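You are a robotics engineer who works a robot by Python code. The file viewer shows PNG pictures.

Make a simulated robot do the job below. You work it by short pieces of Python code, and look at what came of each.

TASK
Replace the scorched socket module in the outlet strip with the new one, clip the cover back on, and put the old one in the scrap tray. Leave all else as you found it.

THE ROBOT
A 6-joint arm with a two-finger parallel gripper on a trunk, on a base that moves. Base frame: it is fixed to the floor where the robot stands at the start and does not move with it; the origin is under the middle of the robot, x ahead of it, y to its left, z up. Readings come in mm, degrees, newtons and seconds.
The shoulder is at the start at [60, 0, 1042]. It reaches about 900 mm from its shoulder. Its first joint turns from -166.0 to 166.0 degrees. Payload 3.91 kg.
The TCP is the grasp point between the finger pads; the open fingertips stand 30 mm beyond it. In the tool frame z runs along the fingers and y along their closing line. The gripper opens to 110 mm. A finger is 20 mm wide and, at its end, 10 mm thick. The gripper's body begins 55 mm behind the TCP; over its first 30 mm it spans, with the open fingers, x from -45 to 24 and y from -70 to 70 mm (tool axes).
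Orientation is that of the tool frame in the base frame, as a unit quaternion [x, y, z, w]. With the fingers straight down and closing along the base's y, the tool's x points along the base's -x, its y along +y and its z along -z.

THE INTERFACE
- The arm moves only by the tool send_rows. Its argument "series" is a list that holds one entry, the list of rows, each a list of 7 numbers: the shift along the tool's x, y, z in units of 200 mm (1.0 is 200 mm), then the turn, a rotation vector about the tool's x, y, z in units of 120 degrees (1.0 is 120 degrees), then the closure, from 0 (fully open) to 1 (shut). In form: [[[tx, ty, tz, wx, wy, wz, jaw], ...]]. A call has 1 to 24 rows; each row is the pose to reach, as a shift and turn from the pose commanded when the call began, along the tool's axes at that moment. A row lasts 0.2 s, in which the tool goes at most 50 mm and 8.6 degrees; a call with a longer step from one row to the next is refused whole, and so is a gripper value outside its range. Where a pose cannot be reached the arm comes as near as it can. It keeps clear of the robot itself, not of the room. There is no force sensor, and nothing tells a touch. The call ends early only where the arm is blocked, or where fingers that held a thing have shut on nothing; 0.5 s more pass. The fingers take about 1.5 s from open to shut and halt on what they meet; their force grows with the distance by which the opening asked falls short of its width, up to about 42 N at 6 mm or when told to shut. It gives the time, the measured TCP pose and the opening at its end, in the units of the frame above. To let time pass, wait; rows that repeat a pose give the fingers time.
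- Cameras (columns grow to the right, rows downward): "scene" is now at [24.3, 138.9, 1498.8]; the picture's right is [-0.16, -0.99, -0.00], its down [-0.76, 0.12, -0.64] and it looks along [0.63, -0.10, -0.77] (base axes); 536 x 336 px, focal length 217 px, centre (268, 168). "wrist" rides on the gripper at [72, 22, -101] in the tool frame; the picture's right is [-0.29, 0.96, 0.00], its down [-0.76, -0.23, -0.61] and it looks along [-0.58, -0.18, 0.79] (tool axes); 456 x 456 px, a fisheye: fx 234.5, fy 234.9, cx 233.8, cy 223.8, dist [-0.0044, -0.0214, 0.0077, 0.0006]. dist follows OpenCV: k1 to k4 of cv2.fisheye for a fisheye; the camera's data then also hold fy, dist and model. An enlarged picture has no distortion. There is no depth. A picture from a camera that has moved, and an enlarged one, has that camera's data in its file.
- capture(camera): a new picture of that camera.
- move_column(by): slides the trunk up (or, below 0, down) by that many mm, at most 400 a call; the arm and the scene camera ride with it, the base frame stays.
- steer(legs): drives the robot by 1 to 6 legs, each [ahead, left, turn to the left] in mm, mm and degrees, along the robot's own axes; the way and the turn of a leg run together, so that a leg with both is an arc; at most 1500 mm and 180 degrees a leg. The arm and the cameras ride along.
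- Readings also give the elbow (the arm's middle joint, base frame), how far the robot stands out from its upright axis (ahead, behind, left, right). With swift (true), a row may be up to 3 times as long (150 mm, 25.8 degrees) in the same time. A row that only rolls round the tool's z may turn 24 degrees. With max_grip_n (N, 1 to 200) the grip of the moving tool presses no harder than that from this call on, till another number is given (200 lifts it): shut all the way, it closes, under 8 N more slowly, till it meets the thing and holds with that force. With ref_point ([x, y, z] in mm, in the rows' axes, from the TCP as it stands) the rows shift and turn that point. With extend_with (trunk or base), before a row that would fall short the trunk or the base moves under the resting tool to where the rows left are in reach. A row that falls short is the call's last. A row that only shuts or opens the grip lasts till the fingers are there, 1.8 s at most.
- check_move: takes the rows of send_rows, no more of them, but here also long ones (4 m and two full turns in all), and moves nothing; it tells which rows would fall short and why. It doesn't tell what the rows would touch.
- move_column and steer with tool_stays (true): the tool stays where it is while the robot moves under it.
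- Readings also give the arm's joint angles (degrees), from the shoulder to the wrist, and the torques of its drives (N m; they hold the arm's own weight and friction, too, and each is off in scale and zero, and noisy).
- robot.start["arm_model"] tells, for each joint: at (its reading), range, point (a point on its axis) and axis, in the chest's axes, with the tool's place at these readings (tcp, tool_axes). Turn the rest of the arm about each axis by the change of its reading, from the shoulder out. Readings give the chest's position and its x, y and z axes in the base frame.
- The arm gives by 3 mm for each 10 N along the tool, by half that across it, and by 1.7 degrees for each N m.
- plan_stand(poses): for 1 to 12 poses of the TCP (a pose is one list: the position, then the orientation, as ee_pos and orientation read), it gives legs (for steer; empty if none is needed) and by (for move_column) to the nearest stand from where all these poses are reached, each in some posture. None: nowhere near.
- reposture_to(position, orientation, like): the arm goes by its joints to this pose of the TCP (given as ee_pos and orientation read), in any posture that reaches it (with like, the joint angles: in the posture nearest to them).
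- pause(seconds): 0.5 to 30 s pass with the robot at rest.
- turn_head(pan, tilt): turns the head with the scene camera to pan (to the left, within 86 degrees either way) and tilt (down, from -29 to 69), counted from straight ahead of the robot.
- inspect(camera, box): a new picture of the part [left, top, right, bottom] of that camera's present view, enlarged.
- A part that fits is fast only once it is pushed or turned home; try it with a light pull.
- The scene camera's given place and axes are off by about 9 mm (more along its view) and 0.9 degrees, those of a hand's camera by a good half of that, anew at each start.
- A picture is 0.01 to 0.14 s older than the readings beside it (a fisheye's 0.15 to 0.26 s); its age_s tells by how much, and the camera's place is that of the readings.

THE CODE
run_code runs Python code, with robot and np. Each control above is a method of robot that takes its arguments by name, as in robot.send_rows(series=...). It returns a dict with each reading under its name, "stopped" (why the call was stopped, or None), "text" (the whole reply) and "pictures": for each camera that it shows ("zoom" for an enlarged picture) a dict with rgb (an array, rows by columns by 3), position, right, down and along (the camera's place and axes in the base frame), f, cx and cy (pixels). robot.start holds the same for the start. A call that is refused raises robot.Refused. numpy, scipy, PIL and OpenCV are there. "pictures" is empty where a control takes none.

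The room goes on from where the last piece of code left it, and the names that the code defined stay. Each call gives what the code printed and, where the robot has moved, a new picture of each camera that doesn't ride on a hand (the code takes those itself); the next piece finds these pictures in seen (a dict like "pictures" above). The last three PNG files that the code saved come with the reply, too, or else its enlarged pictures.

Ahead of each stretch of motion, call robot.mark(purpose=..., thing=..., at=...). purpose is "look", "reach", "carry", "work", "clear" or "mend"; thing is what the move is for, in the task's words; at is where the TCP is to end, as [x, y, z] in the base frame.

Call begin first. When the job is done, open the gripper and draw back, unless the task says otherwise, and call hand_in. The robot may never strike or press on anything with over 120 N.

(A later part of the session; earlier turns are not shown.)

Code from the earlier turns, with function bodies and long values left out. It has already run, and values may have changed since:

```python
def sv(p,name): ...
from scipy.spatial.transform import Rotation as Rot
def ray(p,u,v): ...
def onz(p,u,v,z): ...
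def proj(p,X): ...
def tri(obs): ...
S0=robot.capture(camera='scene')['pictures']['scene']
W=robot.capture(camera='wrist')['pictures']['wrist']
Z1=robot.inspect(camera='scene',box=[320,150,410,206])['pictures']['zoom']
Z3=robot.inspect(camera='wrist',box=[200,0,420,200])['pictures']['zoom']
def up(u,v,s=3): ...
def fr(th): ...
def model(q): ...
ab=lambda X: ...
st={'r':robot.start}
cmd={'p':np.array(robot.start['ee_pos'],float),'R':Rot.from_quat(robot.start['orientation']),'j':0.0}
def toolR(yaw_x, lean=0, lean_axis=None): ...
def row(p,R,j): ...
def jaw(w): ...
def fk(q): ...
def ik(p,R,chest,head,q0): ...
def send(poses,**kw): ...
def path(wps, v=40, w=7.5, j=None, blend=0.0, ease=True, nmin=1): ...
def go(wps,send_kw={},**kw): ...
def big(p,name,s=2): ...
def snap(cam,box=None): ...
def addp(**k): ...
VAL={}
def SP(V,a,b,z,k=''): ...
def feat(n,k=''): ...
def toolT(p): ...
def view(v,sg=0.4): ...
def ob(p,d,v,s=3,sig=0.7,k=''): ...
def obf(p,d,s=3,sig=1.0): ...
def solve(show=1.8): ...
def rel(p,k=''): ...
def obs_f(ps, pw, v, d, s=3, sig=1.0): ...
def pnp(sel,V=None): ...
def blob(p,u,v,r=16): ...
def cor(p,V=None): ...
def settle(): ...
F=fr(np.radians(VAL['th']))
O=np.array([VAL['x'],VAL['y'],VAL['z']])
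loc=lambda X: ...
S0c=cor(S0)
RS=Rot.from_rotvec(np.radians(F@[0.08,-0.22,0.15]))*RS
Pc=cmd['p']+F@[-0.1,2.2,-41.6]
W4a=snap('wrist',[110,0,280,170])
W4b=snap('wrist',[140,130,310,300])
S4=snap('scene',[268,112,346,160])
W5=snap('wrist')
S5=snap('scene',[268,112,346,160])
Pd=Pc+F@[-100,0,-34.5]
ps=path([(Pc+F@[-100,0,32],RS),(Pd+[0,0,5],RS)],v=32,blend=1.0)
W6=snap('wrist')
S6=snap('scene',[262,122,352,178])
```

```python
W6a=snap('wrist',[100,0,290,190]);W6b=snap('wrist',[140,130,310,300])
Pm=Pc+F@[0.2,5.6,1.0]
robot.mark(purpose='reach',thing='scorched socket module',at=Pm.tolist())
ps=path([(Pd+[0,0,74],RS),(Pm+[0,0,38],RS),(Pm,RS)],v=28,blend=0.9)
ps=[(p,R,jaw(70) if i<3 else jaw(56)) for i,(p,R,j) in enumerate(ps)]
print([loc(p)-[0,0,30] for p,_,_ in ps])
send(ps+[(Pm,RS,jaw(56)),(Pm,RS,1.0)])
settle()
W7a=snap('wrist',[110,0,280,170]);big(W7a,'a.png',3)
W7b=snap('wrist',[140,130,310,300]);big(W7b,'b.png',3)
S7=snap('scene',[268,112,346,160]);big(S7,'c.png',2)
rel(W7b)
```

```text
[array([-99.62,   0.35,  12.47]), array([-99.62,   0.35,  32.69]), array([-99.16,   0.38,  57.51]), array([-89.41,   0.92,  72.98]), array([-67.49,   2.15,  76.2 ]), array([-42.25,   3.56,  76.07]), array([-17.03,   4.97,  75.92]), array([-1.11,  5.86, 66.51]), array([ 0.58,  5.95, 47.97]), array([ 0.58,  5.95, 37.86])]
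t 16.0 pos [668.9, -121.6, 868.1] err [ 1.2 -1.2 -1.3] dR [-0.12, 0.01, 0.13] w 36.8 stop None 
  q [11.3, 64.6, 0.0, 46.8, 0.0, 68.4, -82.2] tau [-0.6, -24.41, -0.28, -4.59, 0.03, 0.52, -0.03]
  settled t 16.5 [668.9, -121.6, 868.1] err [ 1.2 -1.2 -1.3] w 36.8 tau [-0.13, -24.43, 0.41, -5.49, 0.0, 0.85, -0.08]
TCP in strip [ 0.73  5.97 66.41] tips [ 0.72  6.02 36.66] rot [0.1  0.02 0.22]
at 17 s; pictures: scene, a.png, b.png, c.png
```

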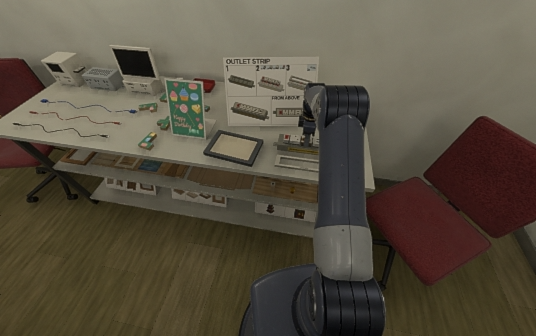

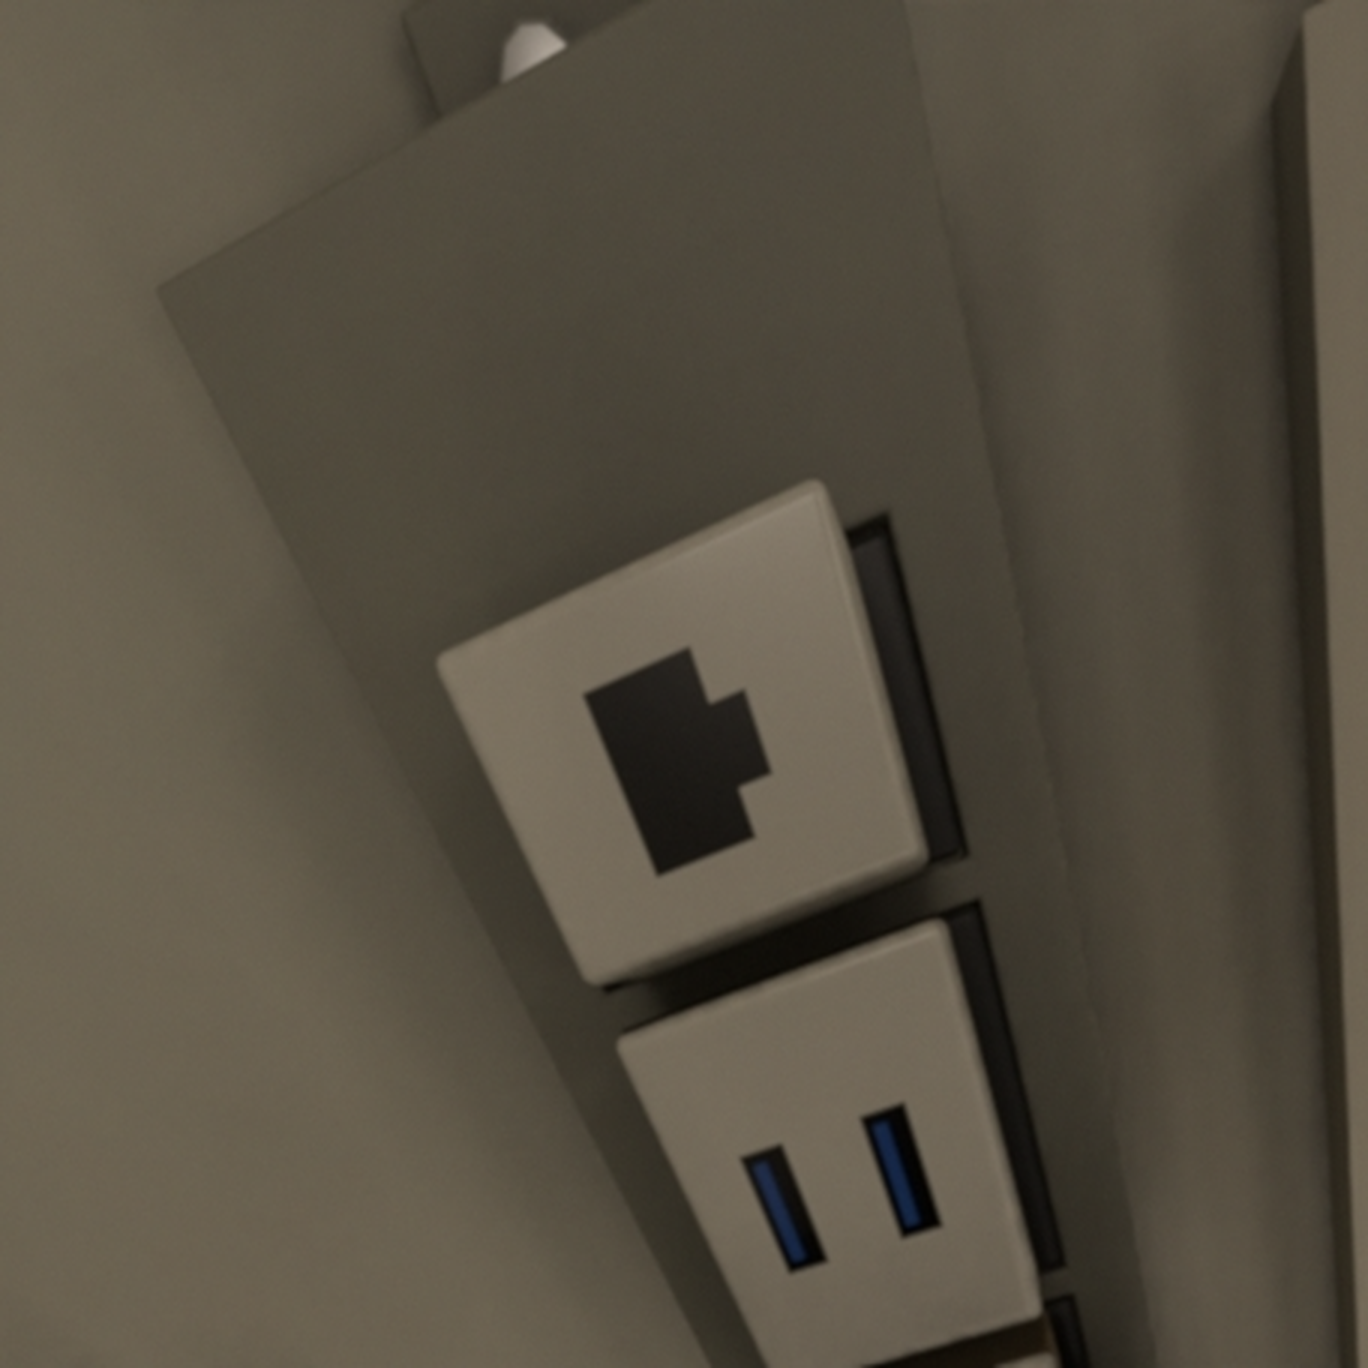

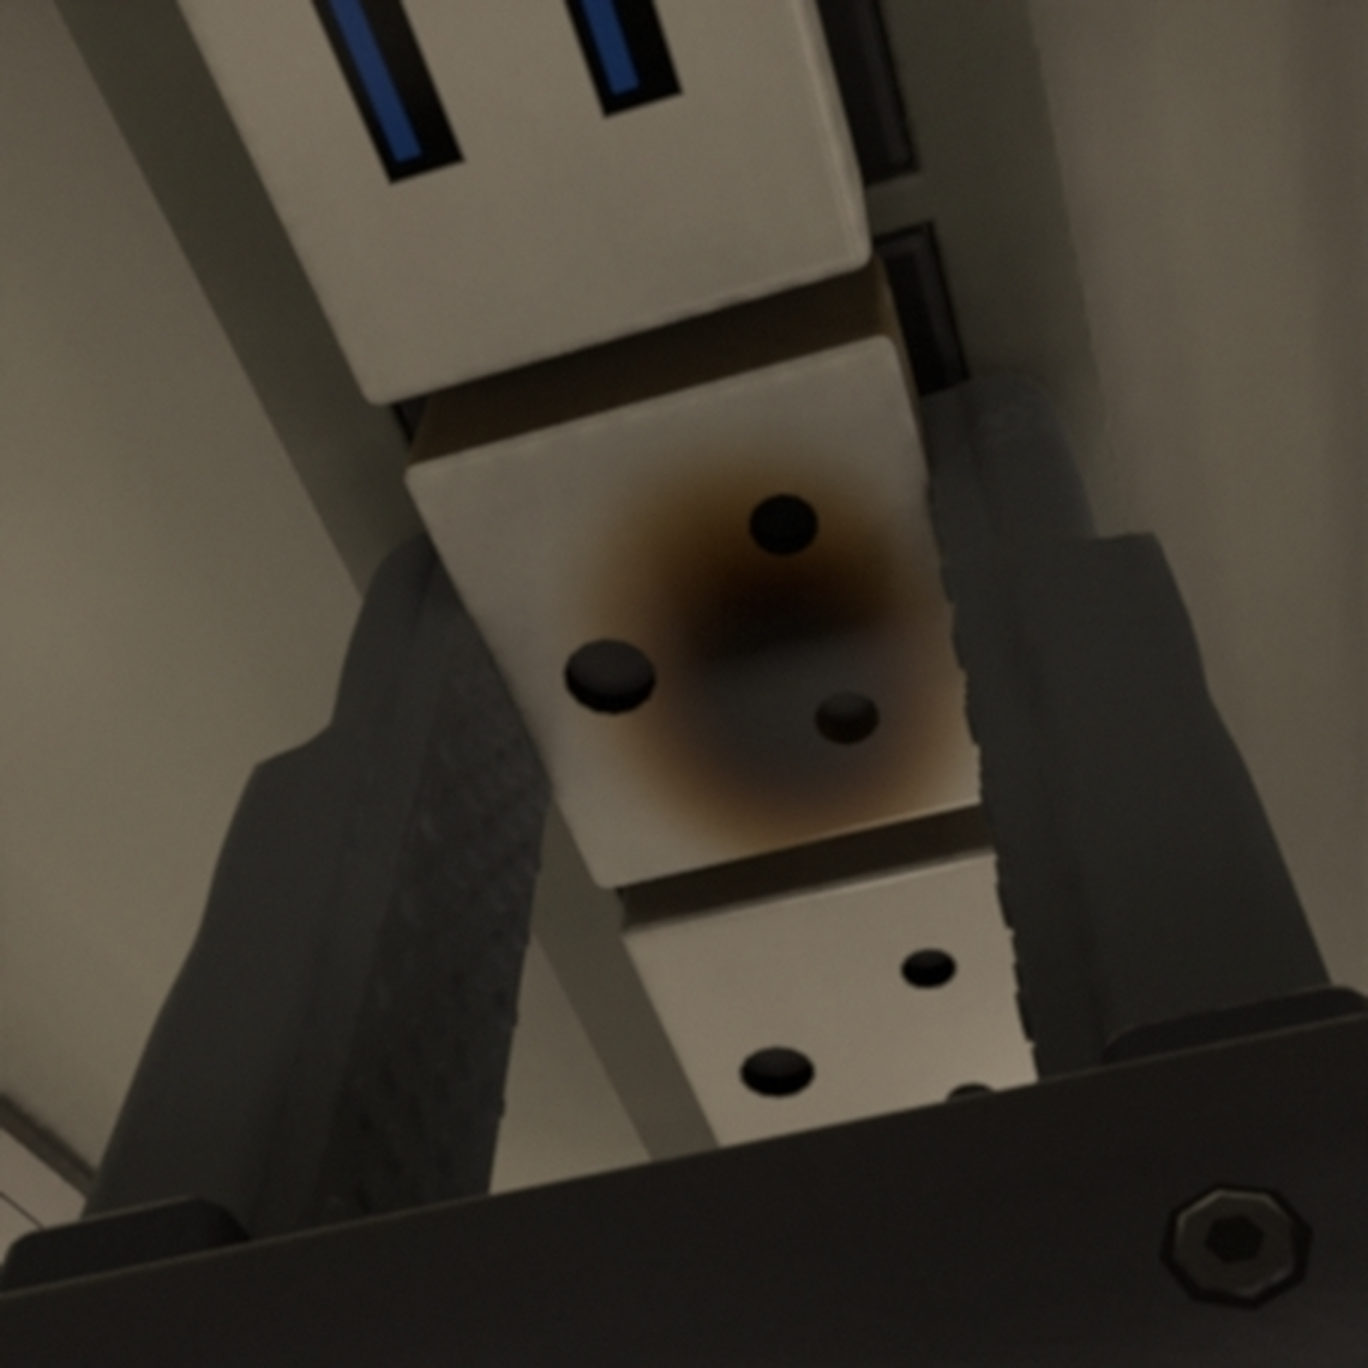

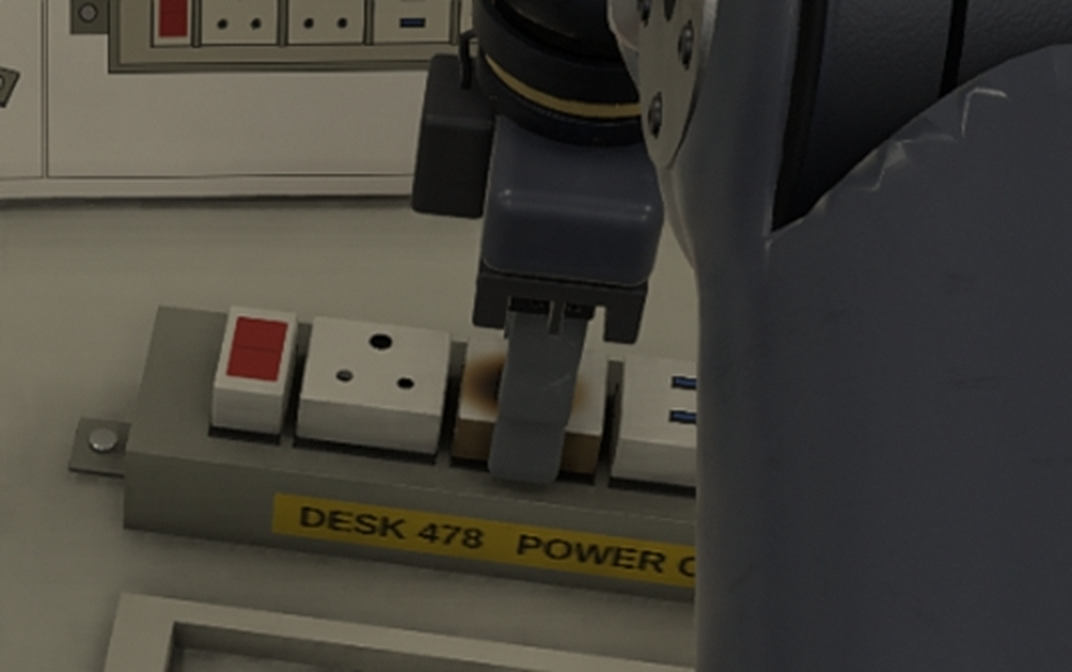

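```python
view('v7',0.5)
ob(W7a,{'h.BR':(157,290),'m4.BR':(434,657),'m4.FR':(820,477),'m4.BL':(590,989),'m4.FL':(930,859),'m3.BR':(615,1041),'m3.FR':(944,917),'m3.FL':(1042,1314)},'v7')
ob(W7b,{'m3.BL':(370,409),'m3.FL':(873,261),'m2.BR':(403,470),'m2.FR':(892,333),'m2.BL':(603,891),'m2.e':(610,676),'m2.r':(783.5,524),'m2.l':(847,717),'m1.BR':(624,936),'m1.r':(928.5,968.5),'m1.e':(777,1071)},'v7')
solve();rel(W7b)
robot.mark(purpose='work',thing='scorched socket module',at=(Pm+[0,0,60]).tolist())
send([(Pm+[0,0,z],RS,1.0) for z in (2,5,8,11,14,18,23,30,40,52,60)])
W8=snap('wrist',[130,60,340,270]);big(W8,'a.png',3)
S8=snap('scene',[268,108,346,156]);big(S8,'c.png',3)
```

```text
wt0=2.66(0.42) wr0=0.11(0.10) wt1=-1.62(0.44) wr1=0.79(0.15) wt2=2.34(1.12) wr2=0.35(0.15) st0=-1.15(3.66) sr0=-0.94(0.24) st1=2.95(4.04) sr1=-0.61(0.23) st2=-0.72(4.77) sr2=-0.13(0.15) x=665.01(0.39) y=-125.40(0.46) z=801.03(1.16) th=-19.29(0.19) hw=33.58(0.19) hl=127.05(0.66) hh=35.06(0.49) cw=28.71(0.17) cl=121.25(0.63) ch=47.15(0.51) mw=18.61(0.10) mh=52.37(0.50) ha=10.28(0.09) pa=-7.04(0.07) pb=9.47(0.07) fx=9.57(0.16) fz=29.75(0.51) fy=0.62(0.33) e0=102.21(0.56) e1=81.00(20.00) e2=75.55(0.42) e3=32.35(0.23) e4=26.75(0.21) e5=-16.84(0.19) e6=-22.19(0.20) e7=-65.86(0.37) e8=-70.75(0.39) e9=-96.38(0.51) v0d0=-0.01(0.99) v0d1=0.18(0.35) v0d2=-0.07(0.98) v1d0=-0.49(0.29) v1d1=-0.56(0.27) v1d2=1.00(0.49) v2d0=-0.52(0.25) v2d1=0.11(0.23) v2d2=-2.85(0.26) oy=9.81(1.44) oz=29.85(1.44) ox=10.01(0.25) vsd0=0.00(0.05) vsd1=0.00(0.05) vsd2=0.00(0.05) wf=-0.00(0.01) sf=-0.00(0.01) v3d0=0.22(0.24) v3d1=-0.37(0.23) v3d2=0.09(0.23) v1sd0=0.01(0.69) v1sd1=-0.08(0.57) v1sd2=0.03(0.68) v4d0=-0.52(0.25) v4d1=0.20(0.22) v4d2=0.16(0.25) v7d0=0.69(0.25) v7d1=0.49(0.23) v7d2=-1.25(0.27)
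rms 0.6046301866033791 [('v1:m1.FR', array([ 1.9, -0.6])), ('v4:m3.FR', array([-1.9,  0.5])), ('v7:m4.FL', array([-3.2,  0.5])), ('v7:m3.FR', array([-2.5,  0.9])), ('v7:m3.BL', array([ 2.4, -0.5]))]
TCP in strip [ 0.6   5.81 66.79] tips [ 0.59  5.86 37.04] rot [0.1  0.02 0.24]
t 19.1 pos [667.4, -120.7, 929.0] err [-0.3 -0.3 -0.4] dR [-0.12, 0.01, 0.13] w 36.8 stop None 
  q [11.3, 60.1, 0.0, 44.7, 0.0, 75.2, -82.2] tau [-0.39, -24.5, 0.0, -6.89, -0.07, 0.11, 0.0]
at 19 s; pictures: scene, a.png, c.png
```

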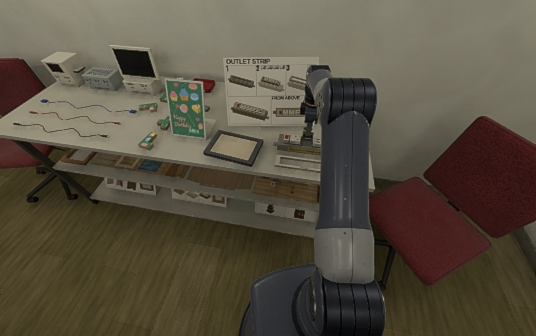

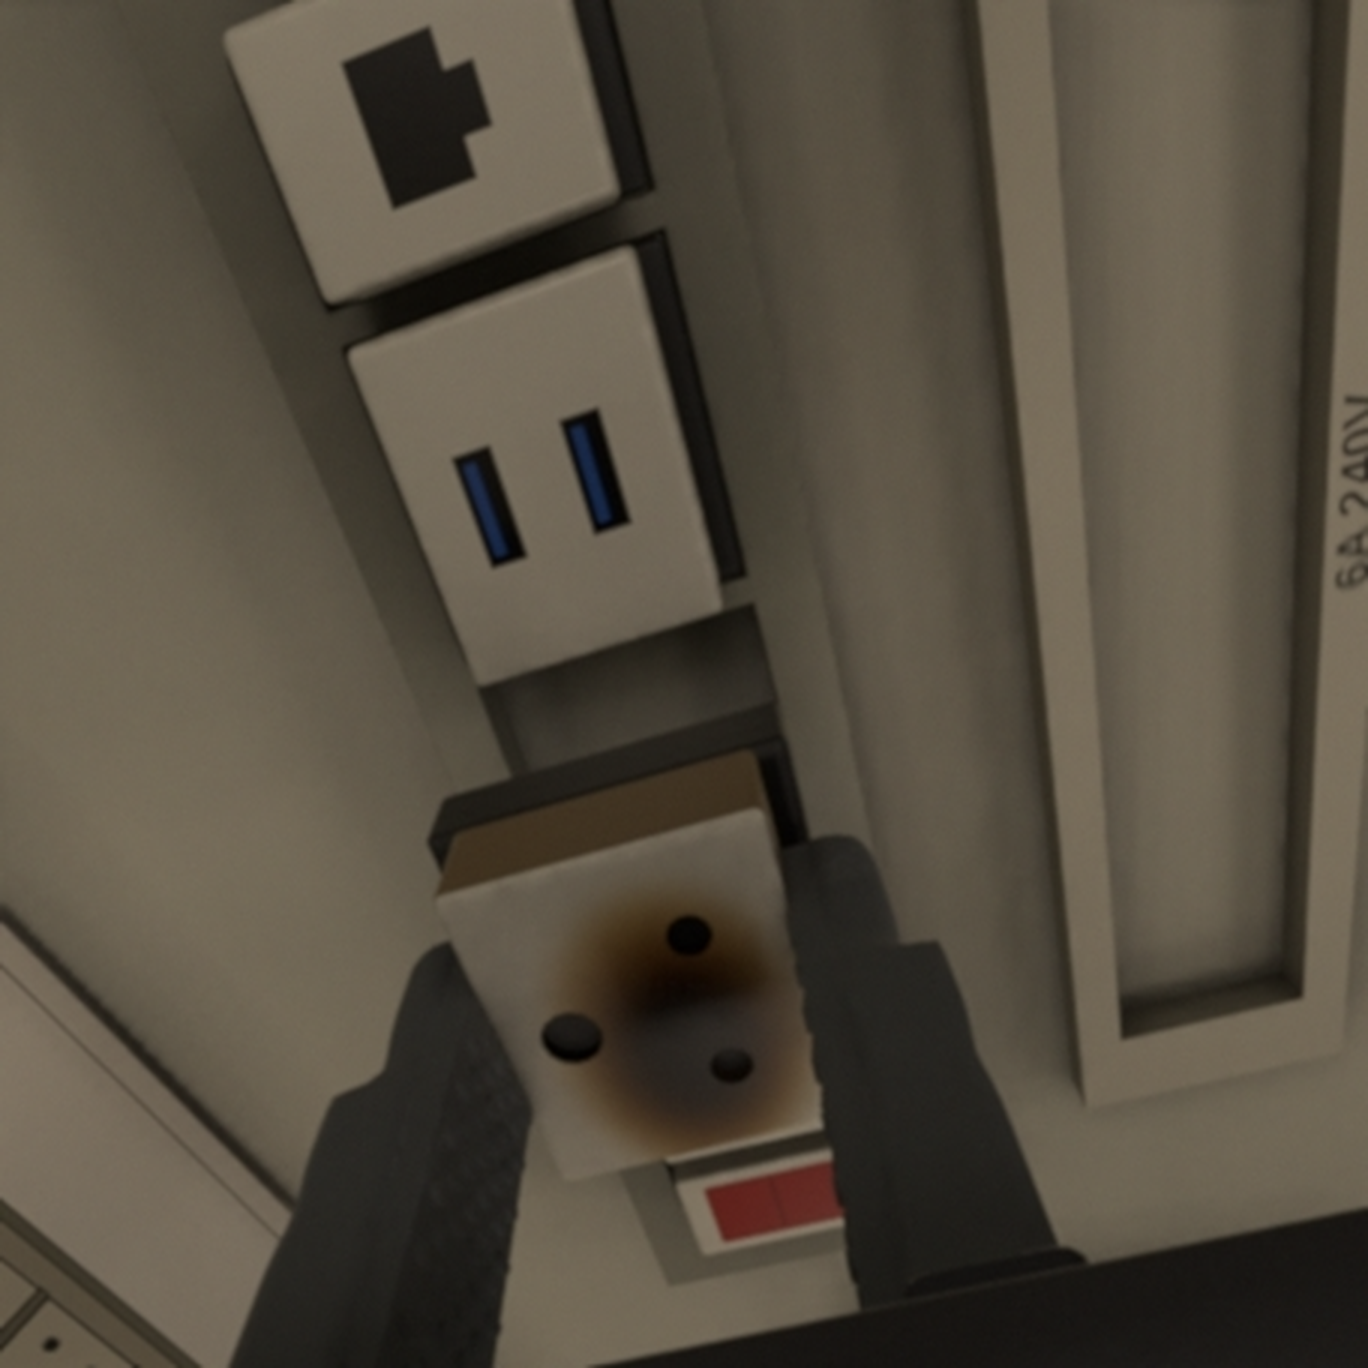

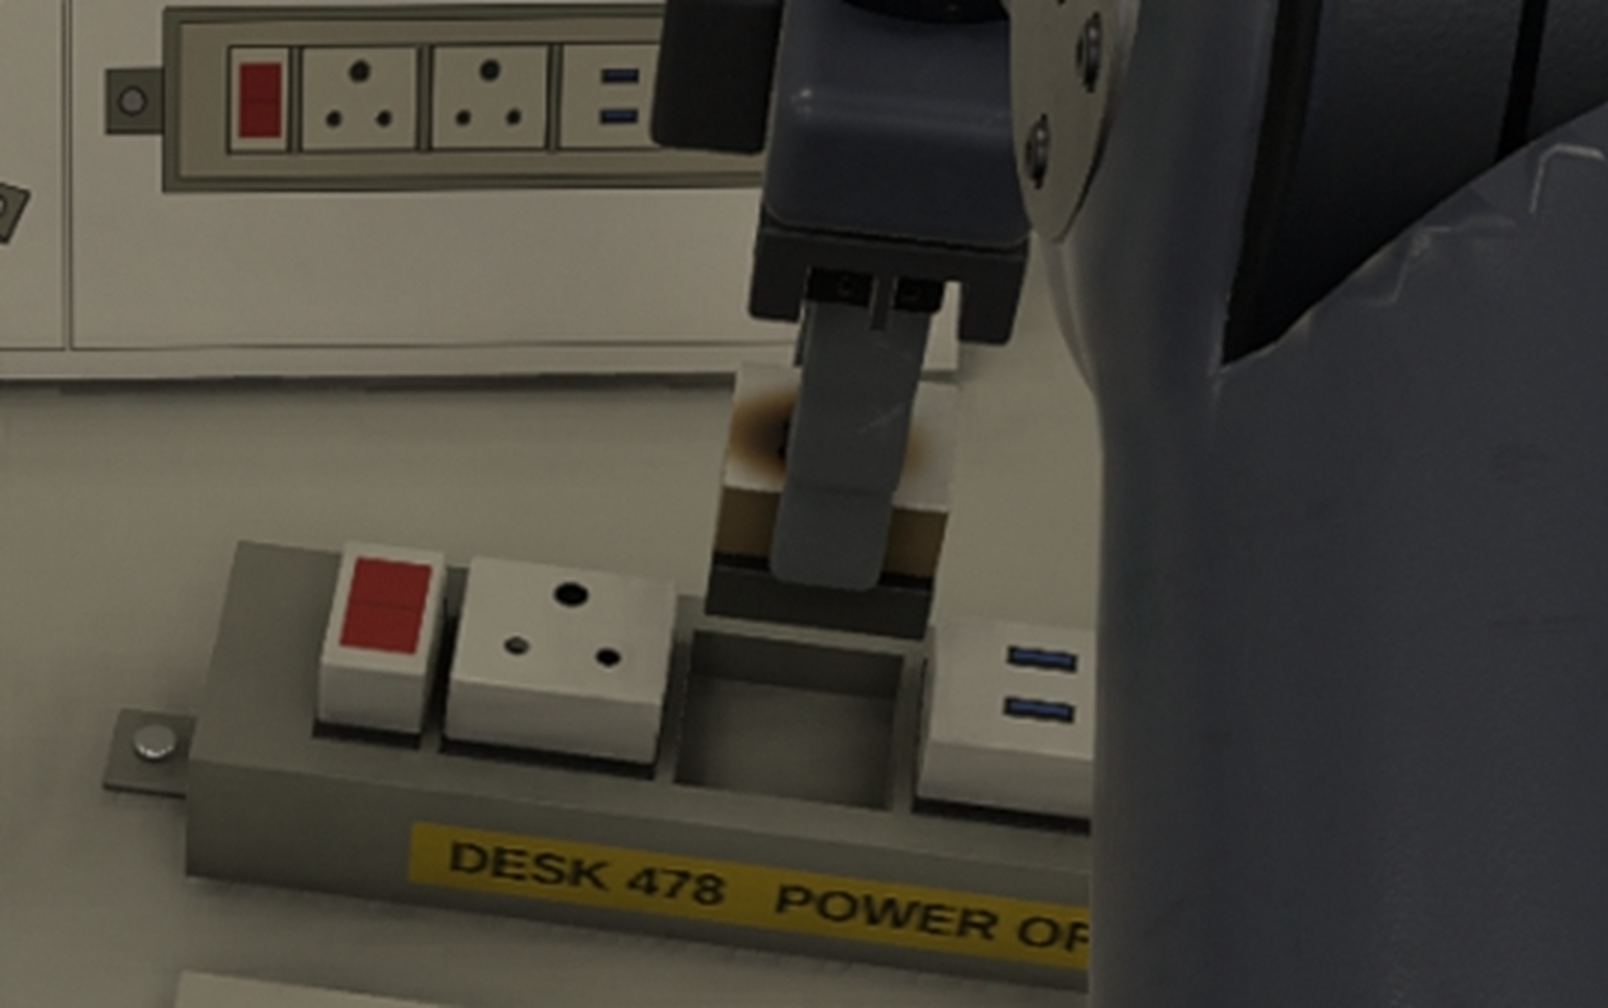

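```python
F=fr(np.radians(VAL['th']));A,B=F[:,0],F[:,1];O=np.array([VAL['x'],VAL['y'],VAL['z']])
c=cor(S8)
for uv in [(695,629),(905,654),(675,782),(890,809)]:print('pocket',loc(onz(c,*up(*uv),O[2]+VAL['hh'])))
def ona(p,u,v,a):
    o,d=ray(p,u,v);o=loc(o);d=F.T@d;return o+d*(a-o[0])/d[0]
print('pocket floor',ona(c,*up(790,687),22.3),'module bottom',ona(c,*up(705,613),-21.7),ona(c,*up(924,640),-21.7),'base top',ona(c,*up(710,564),-21.7),'top',ona(c,*up(723,484),-18.5))
Z9=snap('scene',[160,64,220,102]);big(Z9,'a.png',3)
Z10=snap('scene',[100,38,200,100]);big(Z10,'b.png',2)
S0c=cor(S0);W['cam']='wrist';Z3['cam']='wrist'
for a in(-30,0,30):print('card top',ona(S0c,165,78.5,a),ona(S0c,203,81,a))
for o_ in ([(S0c,*up(984,720)),(cor(Z3),55,325)],[(S0c,*up(272,592)),(cor(Z3),373,341)],[(S0c,*up(1024,642)),(cor(Z3),62,348)]):
    X,e=tri(o_);print('shelf',loc(X),e)
print('feet',loc(onz(S0c,*up(982,738),0)),loc(onz(S0c,*up(288,612),0)))
```

```text
pocket [23.3  27.31 35.06]
pocket [ 23.51 -17.18  35.06]
pocket [-23.26  27.35  35.06]
pocket [-23.21 -16.87  35.06]
pocket floor [22.3   5.43 22.68] module bottom [-21.7   26.62  81.14] [-21.7  -16.69  81.06] base top [-21.7   27.14  94.13] top [-18.5   26.99 112.09]
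card top [-30.   545.54 291.41] [-30.   398.93 295.83]
card top [  0.   568.42 273.14] [  0.   415.19 277.76]
card top [ 30.   591.29 254.86] [ 30.   431.45 259.68]
shelf [-121.65 -232.03 -669.55] [0.9661599934219354, 0.9661599934219793]
shelf [-115.22 1481.06 -664.12] [0.5998532044980723, 0.5998532044978946]
shelf [-122.64 -228.69 -318.12] [3.677841093556626, 3.67784109355668]
feet [-108.78 -253.62 -801.03] [-104.24 1541.73 -801.03]
at 19 s; pictures: a.png, b.png
```

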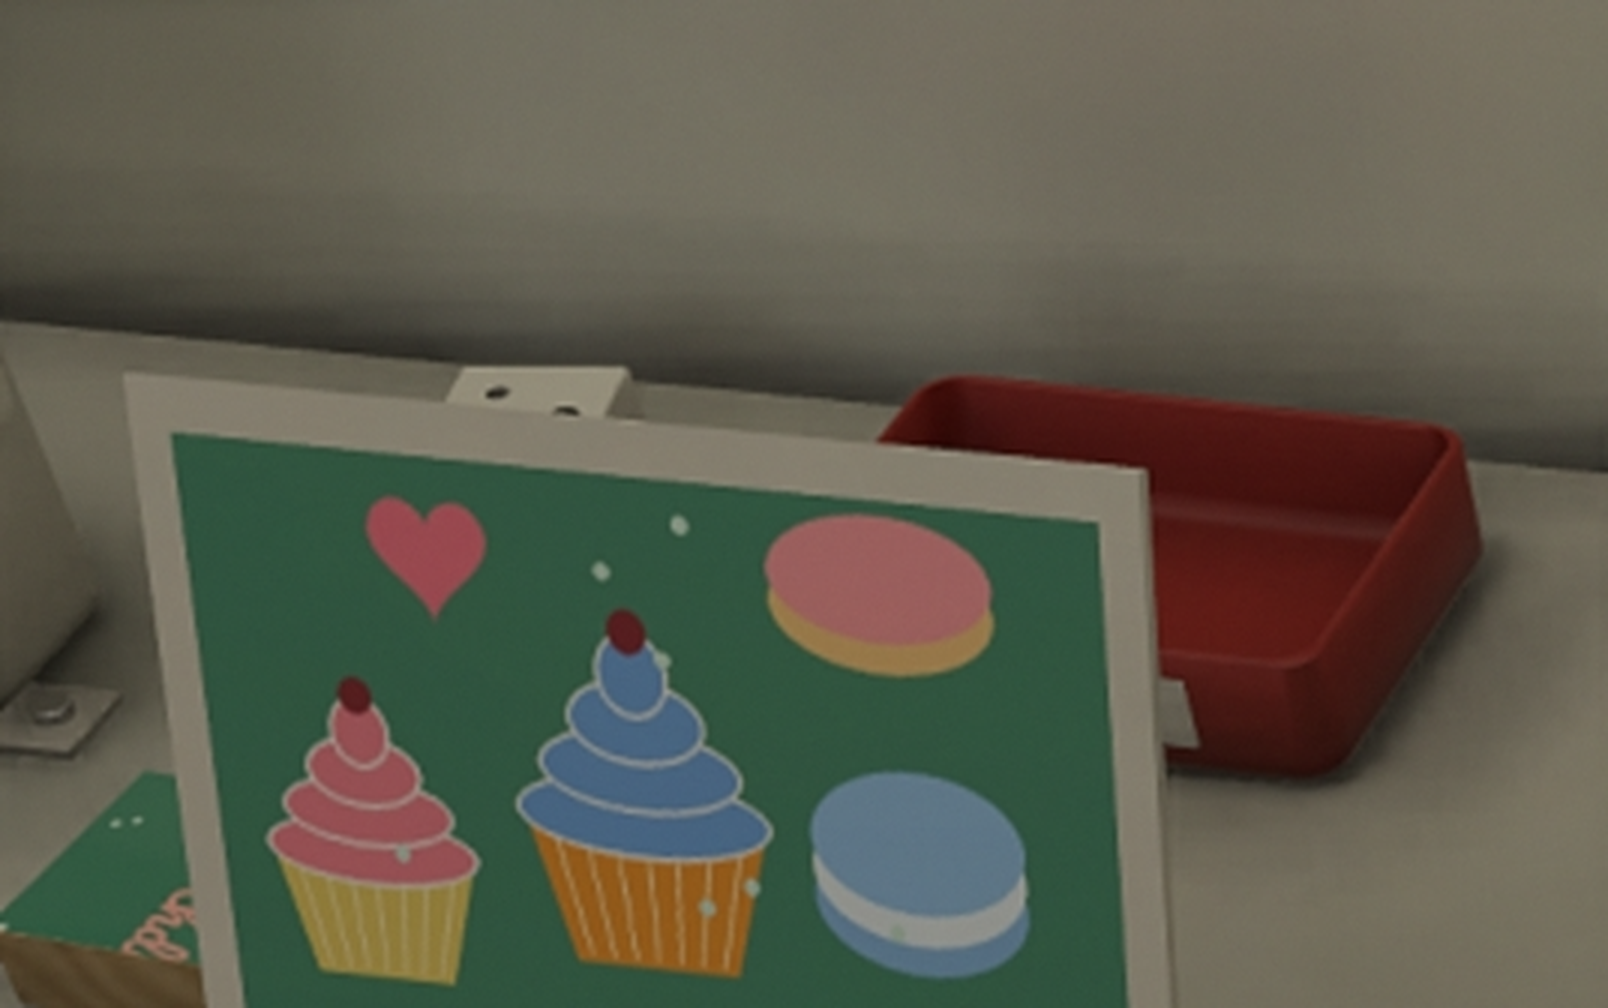

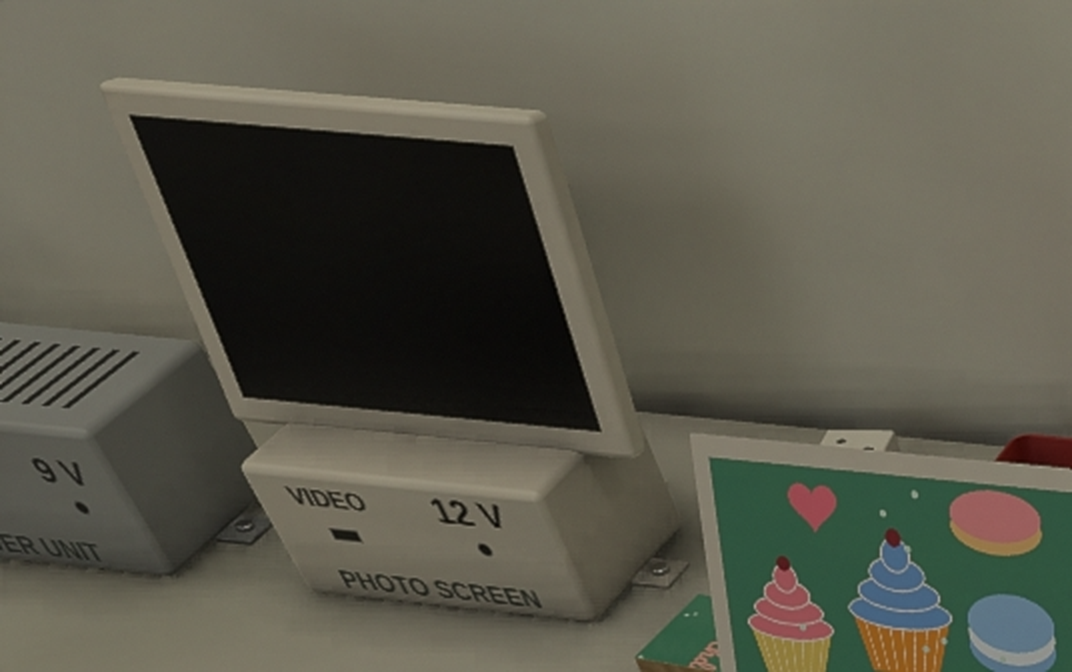

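```python
c=cor(Z9)
for uv in [(463,367),(626,367),(446,403),(605,415),(497,393),(566,413)]:print('new',loc(onz(c,*up(*uv),O[2]+31)))
for uv in [(938,372),(1468,428),(1315,672)]:print('tray rim',loc(onz(c,*up(*uv),O[2]+38)))
for uv in [(1335,780),(1487,548)]:print('tray foot',loc(onz(c,*up(*uv),O[2])))
c=cor(Z10)
for uv in [(598,620),(680,522),(316,590)]:print('screen foot',loc(onz(c,*up(*uv,2),O[2])))
for a in(260,290,320):print('screen',ona(c,*up(640,456,2),a),ona(c,*up(543,112,2),a),ona(c,*up(232,416,2),a),ona(c,*up(102,82,2),a))
print('wall',loc(onz(S0c,*up(1160,560),0)))
```

```text
new [415.59 802.62  31.  ]
new [421.92 766.36  31.  ]
new [400.38 799.47  31.  ]
new [401.7  762.18  31.  ]
new [406.37 790.1   31.  ]
new [401.   771.13  31.  ]
tray rim [420.14 689.27  38.  ]
tray rim [417.79 565.12  38.  ]
tray rim [319.41 564.06  38.  ]
tray foot [338.26 575.17   0.  ]
tray foot [433.18 573.85   0.  ]
screen foot [264.43 872.21   0.  ]
screen foot [361.15 875.53   0.  ]
screen foot [ 264.18 1036.99    0.  ]
screen [260.   802.38 101.27] [260.   779.16 262.57] [ 260.   1024.64  101.3 ] [260.   995.42 260.45]
screen [290.   826.37  82.55] [290.   802.43 248.92] [ 290.   1055.63   82.58] [ 290.   1025.49  246.73]
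screen [320.   850.37  63.83] [320.   825.7  235.28] [ 320.   1086.62   63.86] [ 320.   1055.56  233.02]
wall [ 476.25 -727.37 -801.03]
at 19 s; pictures: none, as the robot has not moved
```

```python
wor=lambda a,b,z:O+F@[a,b,z]
def leg_to(xy,head):
    r=st['r'];x,y,h=r['robot x, y, heading']
    d=fr(np.radians(h)).T@np.r_[np.array(xy[:2])-[x,y],0];t=np.radians(head-h)
    Vm=np.eye(2) if abs(t)<1e-4 else np.array([[np.sin(t),-(1-np.cos(t))],[1-np.cos(t),np.sin(t)]])/t
    v=np.linalg.solve(Vm,d[:2]);return [float(v[0]),float(v[1]),float(head-h)],d
tgt=wor(-455,775,0);leg,d=leg_to(tgt,VAL['th']);print(tgt,leg,d)
robot.mark(purpose='carry',thing='scorched socket module',at=wor(365,645,50).tolist())
go([([400,-10,1010],toolR(180))],v=42)
r=robot.steer(legs=[leg]);st['r']=r;print(r['text'])
print(loc(r['robot x, y, heading'][:2]+[0]),loc(r['chest position']))
```

```text
[491.56 756.39 801.03] [357.07341818563214, 832.981011273609, -19.289288569142716] [489.26 757.79   0.  ]
t 22.0 pos [399.4, -11.4, 1009.9] err [-0.6 -1.4 -0.1] dR [0.11, 0.23, 0.11] w 36.8 stop None 
  q [2.1, 14.1, 0.0, 104.6, 0.1, 61.4, -2.2] tau [-0.48, -9.96, -0.34, -6.02, 0.05, 0.16, -0.2]
time: 26.9
ee_pos: [861.0, 641.2, 1009.7]
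orientation: [0.164, 0.986, 0.001, -0.001]
width: 36.8
joint angles: [2.0, 14.1, 0.0, 104.6, 0.1, 61.5, -2.2]
joint torques: [-0.04, -10.24, -0.15, -5.49, 0.01, -0.05, -0.07]
elbow: [599.3, 740.9, 1403.4]
trunk travel left (down, up): [-482.0, 108.0]
robot x, y, heading: [481.3, 778.6, -19.2]
stands out: [445.0, 296.0, 296.0, 296.0]
chest position: [486.5, 781.4, 1042.1]
chest axes: [[0.9457, -0.325, -0.0003], [0.325, 0.9457, -0.0003], [0.0004, 0.0002, 1.0]]
head pan, tilt: [-9.2, 50.1]
[-472.02  792.57 -801.03] [-468.04  796.93  241.07]
at 27 s; pictures: scene
```

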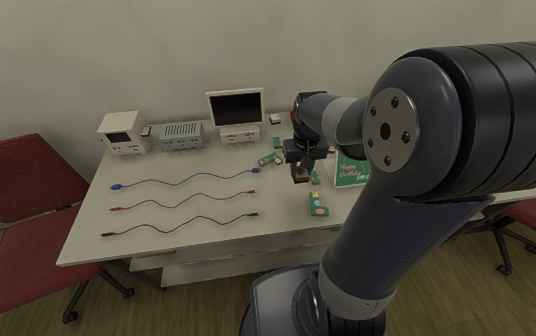

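```python
Z11=snap('scene',[236,84,326,140]);big(Z11,'a.png',3)
S11=snap('scene');big(S11,'b.png',3)
W11=snap('wrist');big(W11,'c.png',3)
print(loc(S11['position']),loc(W11['position']),loc(toolT(W11)[1]),loc(W11['ee']))
```

```text
[-443.75  936.7   697.67] [-138.1   809.    308.77] [-65.93 789.92 208.07] [-68.25 788.31 208.67]
at 27 s; pictures: a.png, b.png, c.png
```

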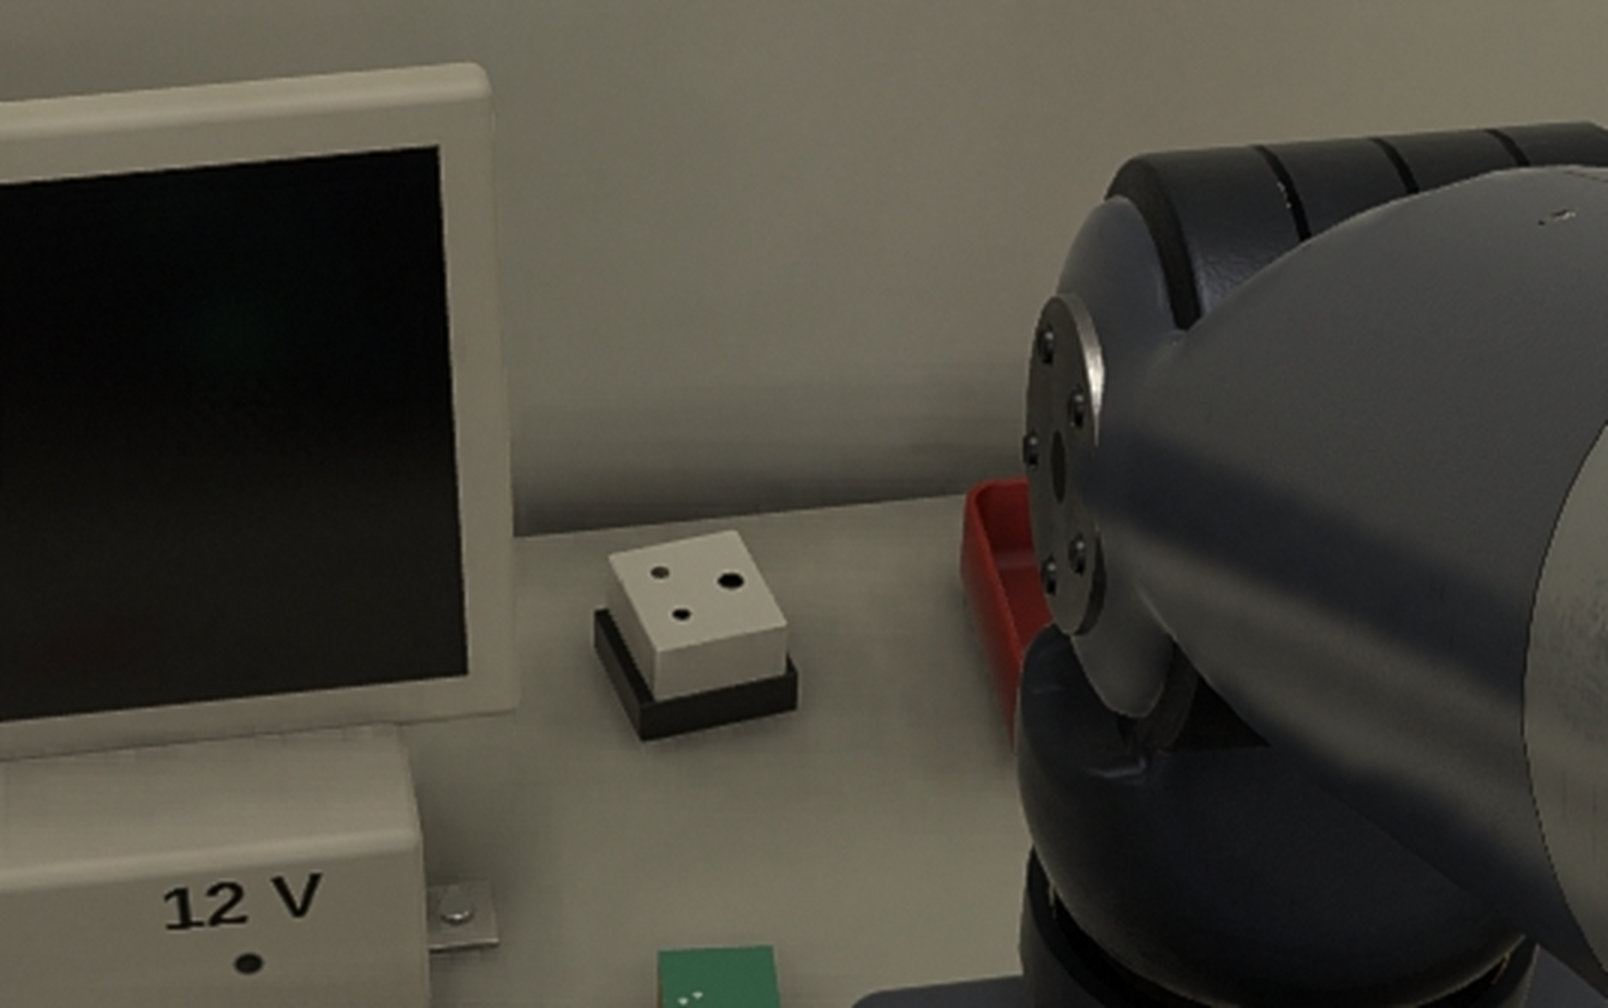

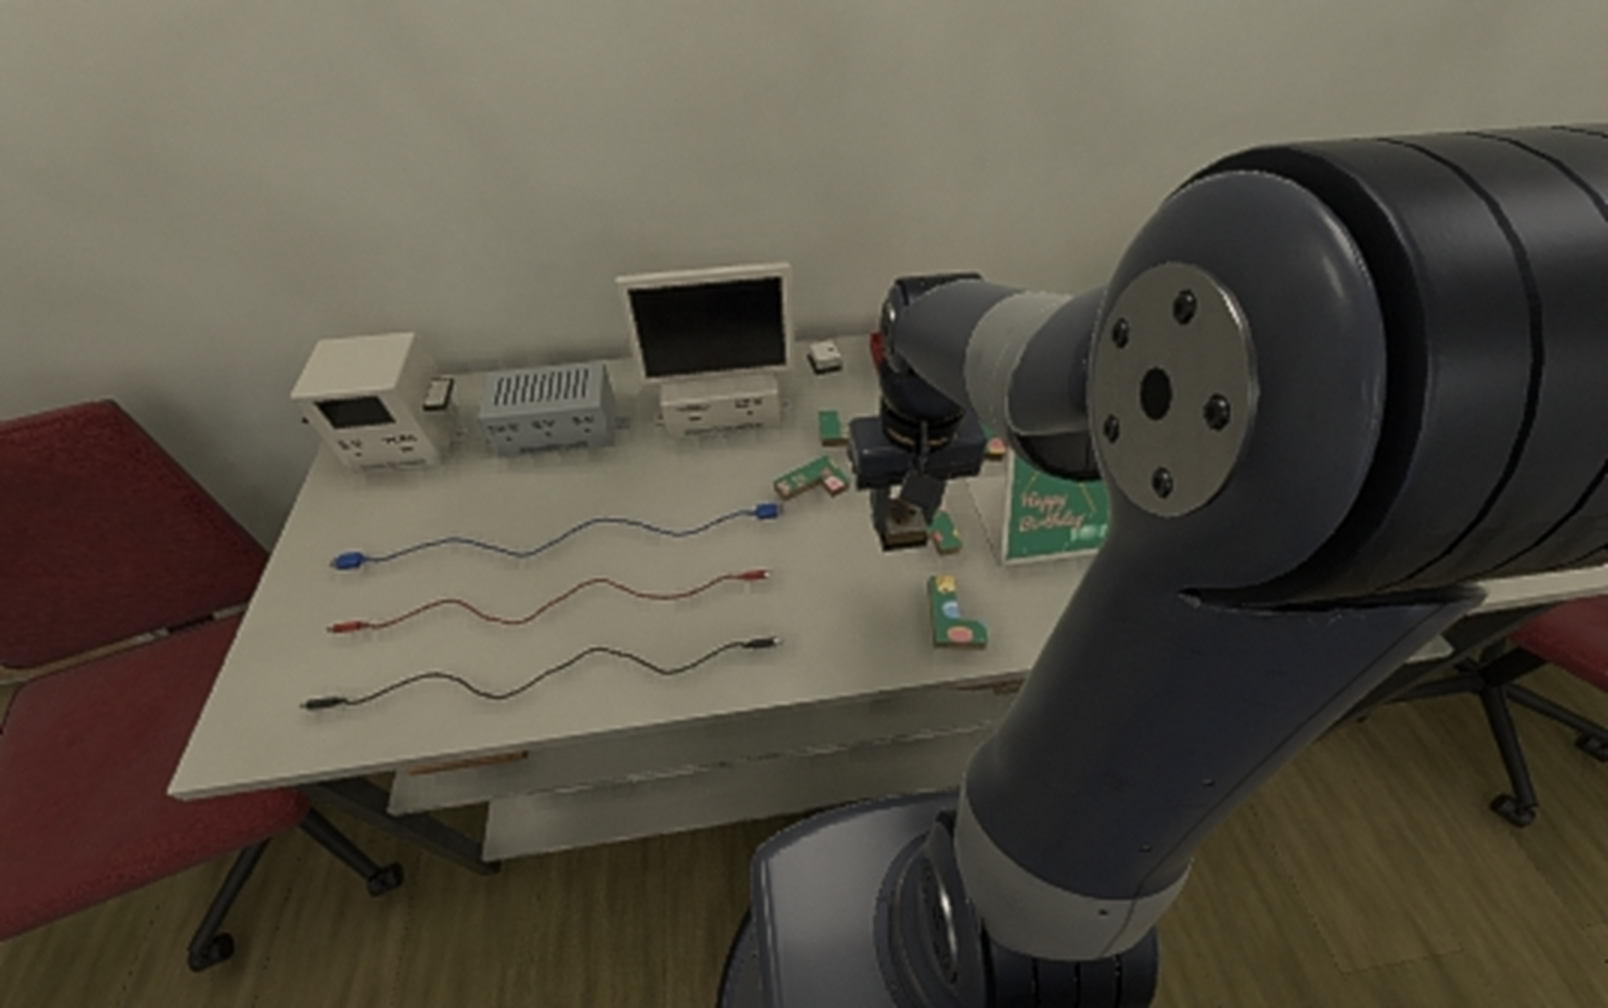

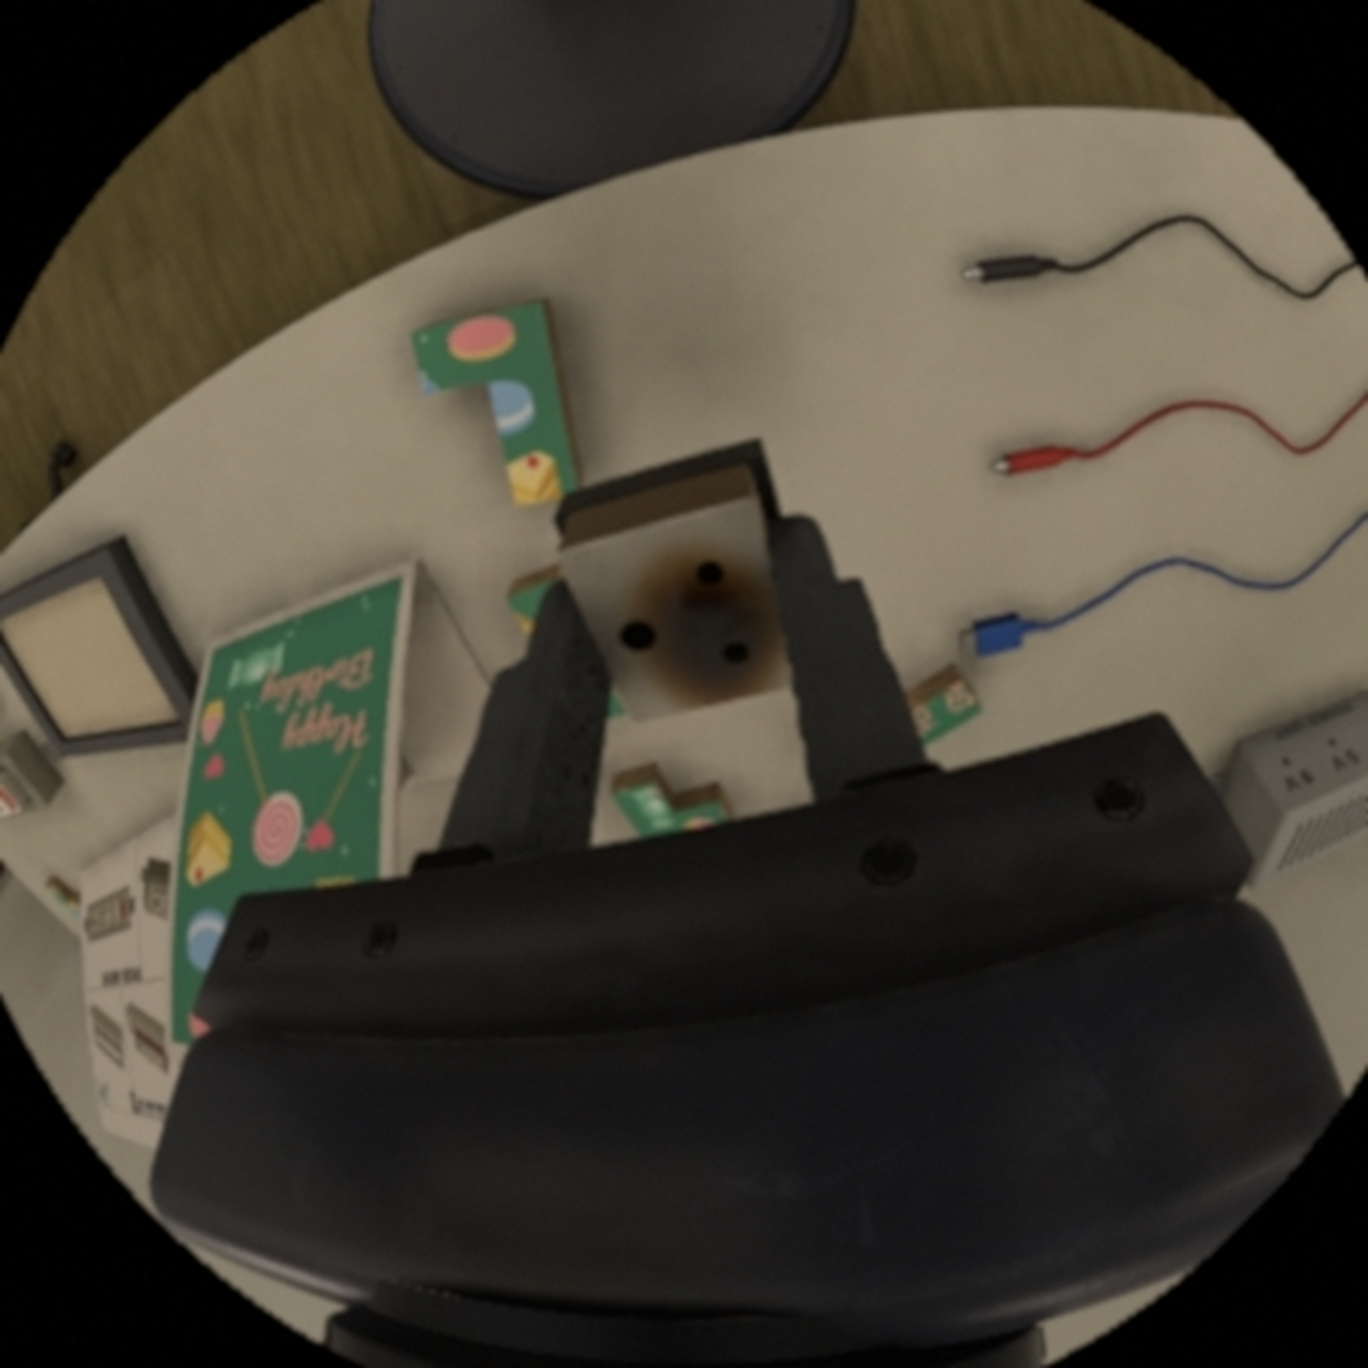

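```python
c=cor(Z11);c10=cor(Z10);c11=cor(S11);w11=cor(W11)
N=[loc(onz(c,*up(*uv),O[2]+31)) for uv in [(608,555),(737,531),(787,624),(657,651),(660,572),(682,614),(731,580)]];print(np.array(N),np.mean(N[:4],0))
for n,o_ in dict(scrTR=[(c,*up(439,146)),(c10,*up(513,146,2))],scrBR=[(c,*up(468,674)),(c10,*up(601,432,2))],outTR=[(c,*up(492,85)),(c10,*up(540,120,2))],outBR=[(c,*up(518,708)),(c10,*up(634,458,2))],jack=[(c,*up(248,964)),(c10,*up(485,550,2))],hole=[(c,*up(660,572)),(cor(Z9),*up(497,393))],shelf=[(c11,*up(483,860)),(S0c,*up(272,592))],shelf2=[(c11,*up(388,811)),(S0c,*up(159,503))],cardBL=[(c11,*up(1004,562)),(w11,*up(418,561))]).items():
    X,e=tri(o_);print(n,loc(X),np.round(e[0],1))
print('edge',loc(onz(c11,*up(171,792),O[2])),loc(onz(c11,*up(1000,670),O[2])),loc(onz(w11,*up(780,131),O[2])),'back',loc(onz(c,*up(800,510),O[2])))
print('shelf edge',loc(onz(c11,*up(900,797),135)))
print('tray',loc(onz(c,*up(966,484),O[2]+35)),loc(onz(c,*up(1015,650),O[2]+35)),loc(onz(c,*up(960,570),O[2])),loc(onz(c,*up(1012,745),O[2])))
# card's left edge in the wrist picture
for uv in[(418,561),(397,870)]:
    o,d=ray(w11,*up(*uv));o=loc(o);d=F.T@d;print('card edge',o+d*(625-o[1])/d[1])
# gripper body's ends in tool frame
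R,t=toolT(W11)
for uv,x in[((1165,713),22),((240,897),22),((1252,858),22),((1250,905),25),((1343,1110),25),((152,1180),25),((192,1050),25)]:
    o,d=ray(w11,*up(*uv));o=R.T@(o-t);d=R.T@d;print('body',o+d*(x-o[0])/d[0])
for q3 in(2,5,10,15,20):print(q3,np.linalg.norm(fk([0,80,0,q3,0,0,0])[2][5]-[59.8,0,0]))
```

```text
[[417.95 805.59  31.  ]
 [422.99 768.69  31.  ]
 [380.95 762.32  31.  ]
 [375.06 798.85  31.  ]
 [408.38 792.65  31.  ]
 [389.52 789.66  31.  ]
 [401.95 774.03  31.  ]] [399.24 783.86  31.  ]
scrTR [330.73 857.27 213.81] 0.3
scrBR [308.11 857.3   83.29] 0.5
outTR [339.28 843.96 222.71] 0.0
outBR [308.95 845.02  70.13] 0.8
jack [263.53 919.1   36.75] 0.4
hole [410.04 792.39  29.22] 0.4
shelf [ -99.96 1522.79 -703.83] 1.0
shelf2 [-101.5  1525.41 -345.77] 0.9
cardBL [-20.09 624.19  -5.09] 4.4
edge [-163.63 1554.87    0.  ] [-161.24  676.25    0.  ] [-165.54  857.33    0.  ] back [470.4  740.97   0.  ]
shelf edge [-116.51  709.04 -666.03]
tray [428.77 703.1   35.  ] [355.89 705.29  35.  ] [435.88 700.75   0.  ] [358.58 702.59   0.  ]
card edge [-20.35 625.   -11.55]
card edge [ 48.65 625.   138.36]
body [ 22.    55.03 -54.94]
body [ 22.   -56.15 -54.69]
body [ 22.    54.78 -73.26]
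body [ 25.    50.59 -78.45]
body [ 25.    51.08 -96.42]
body [ 25.   -49.53 -96.31]
body [ 25.   -49.1  -79.49]
2 698.9519995480248
5 696.8181230429951
10 692.2030127144287
15 686.2724613981162
20 679.0378160195552
at 27 s; pictures: none, as the robot has not moved
```

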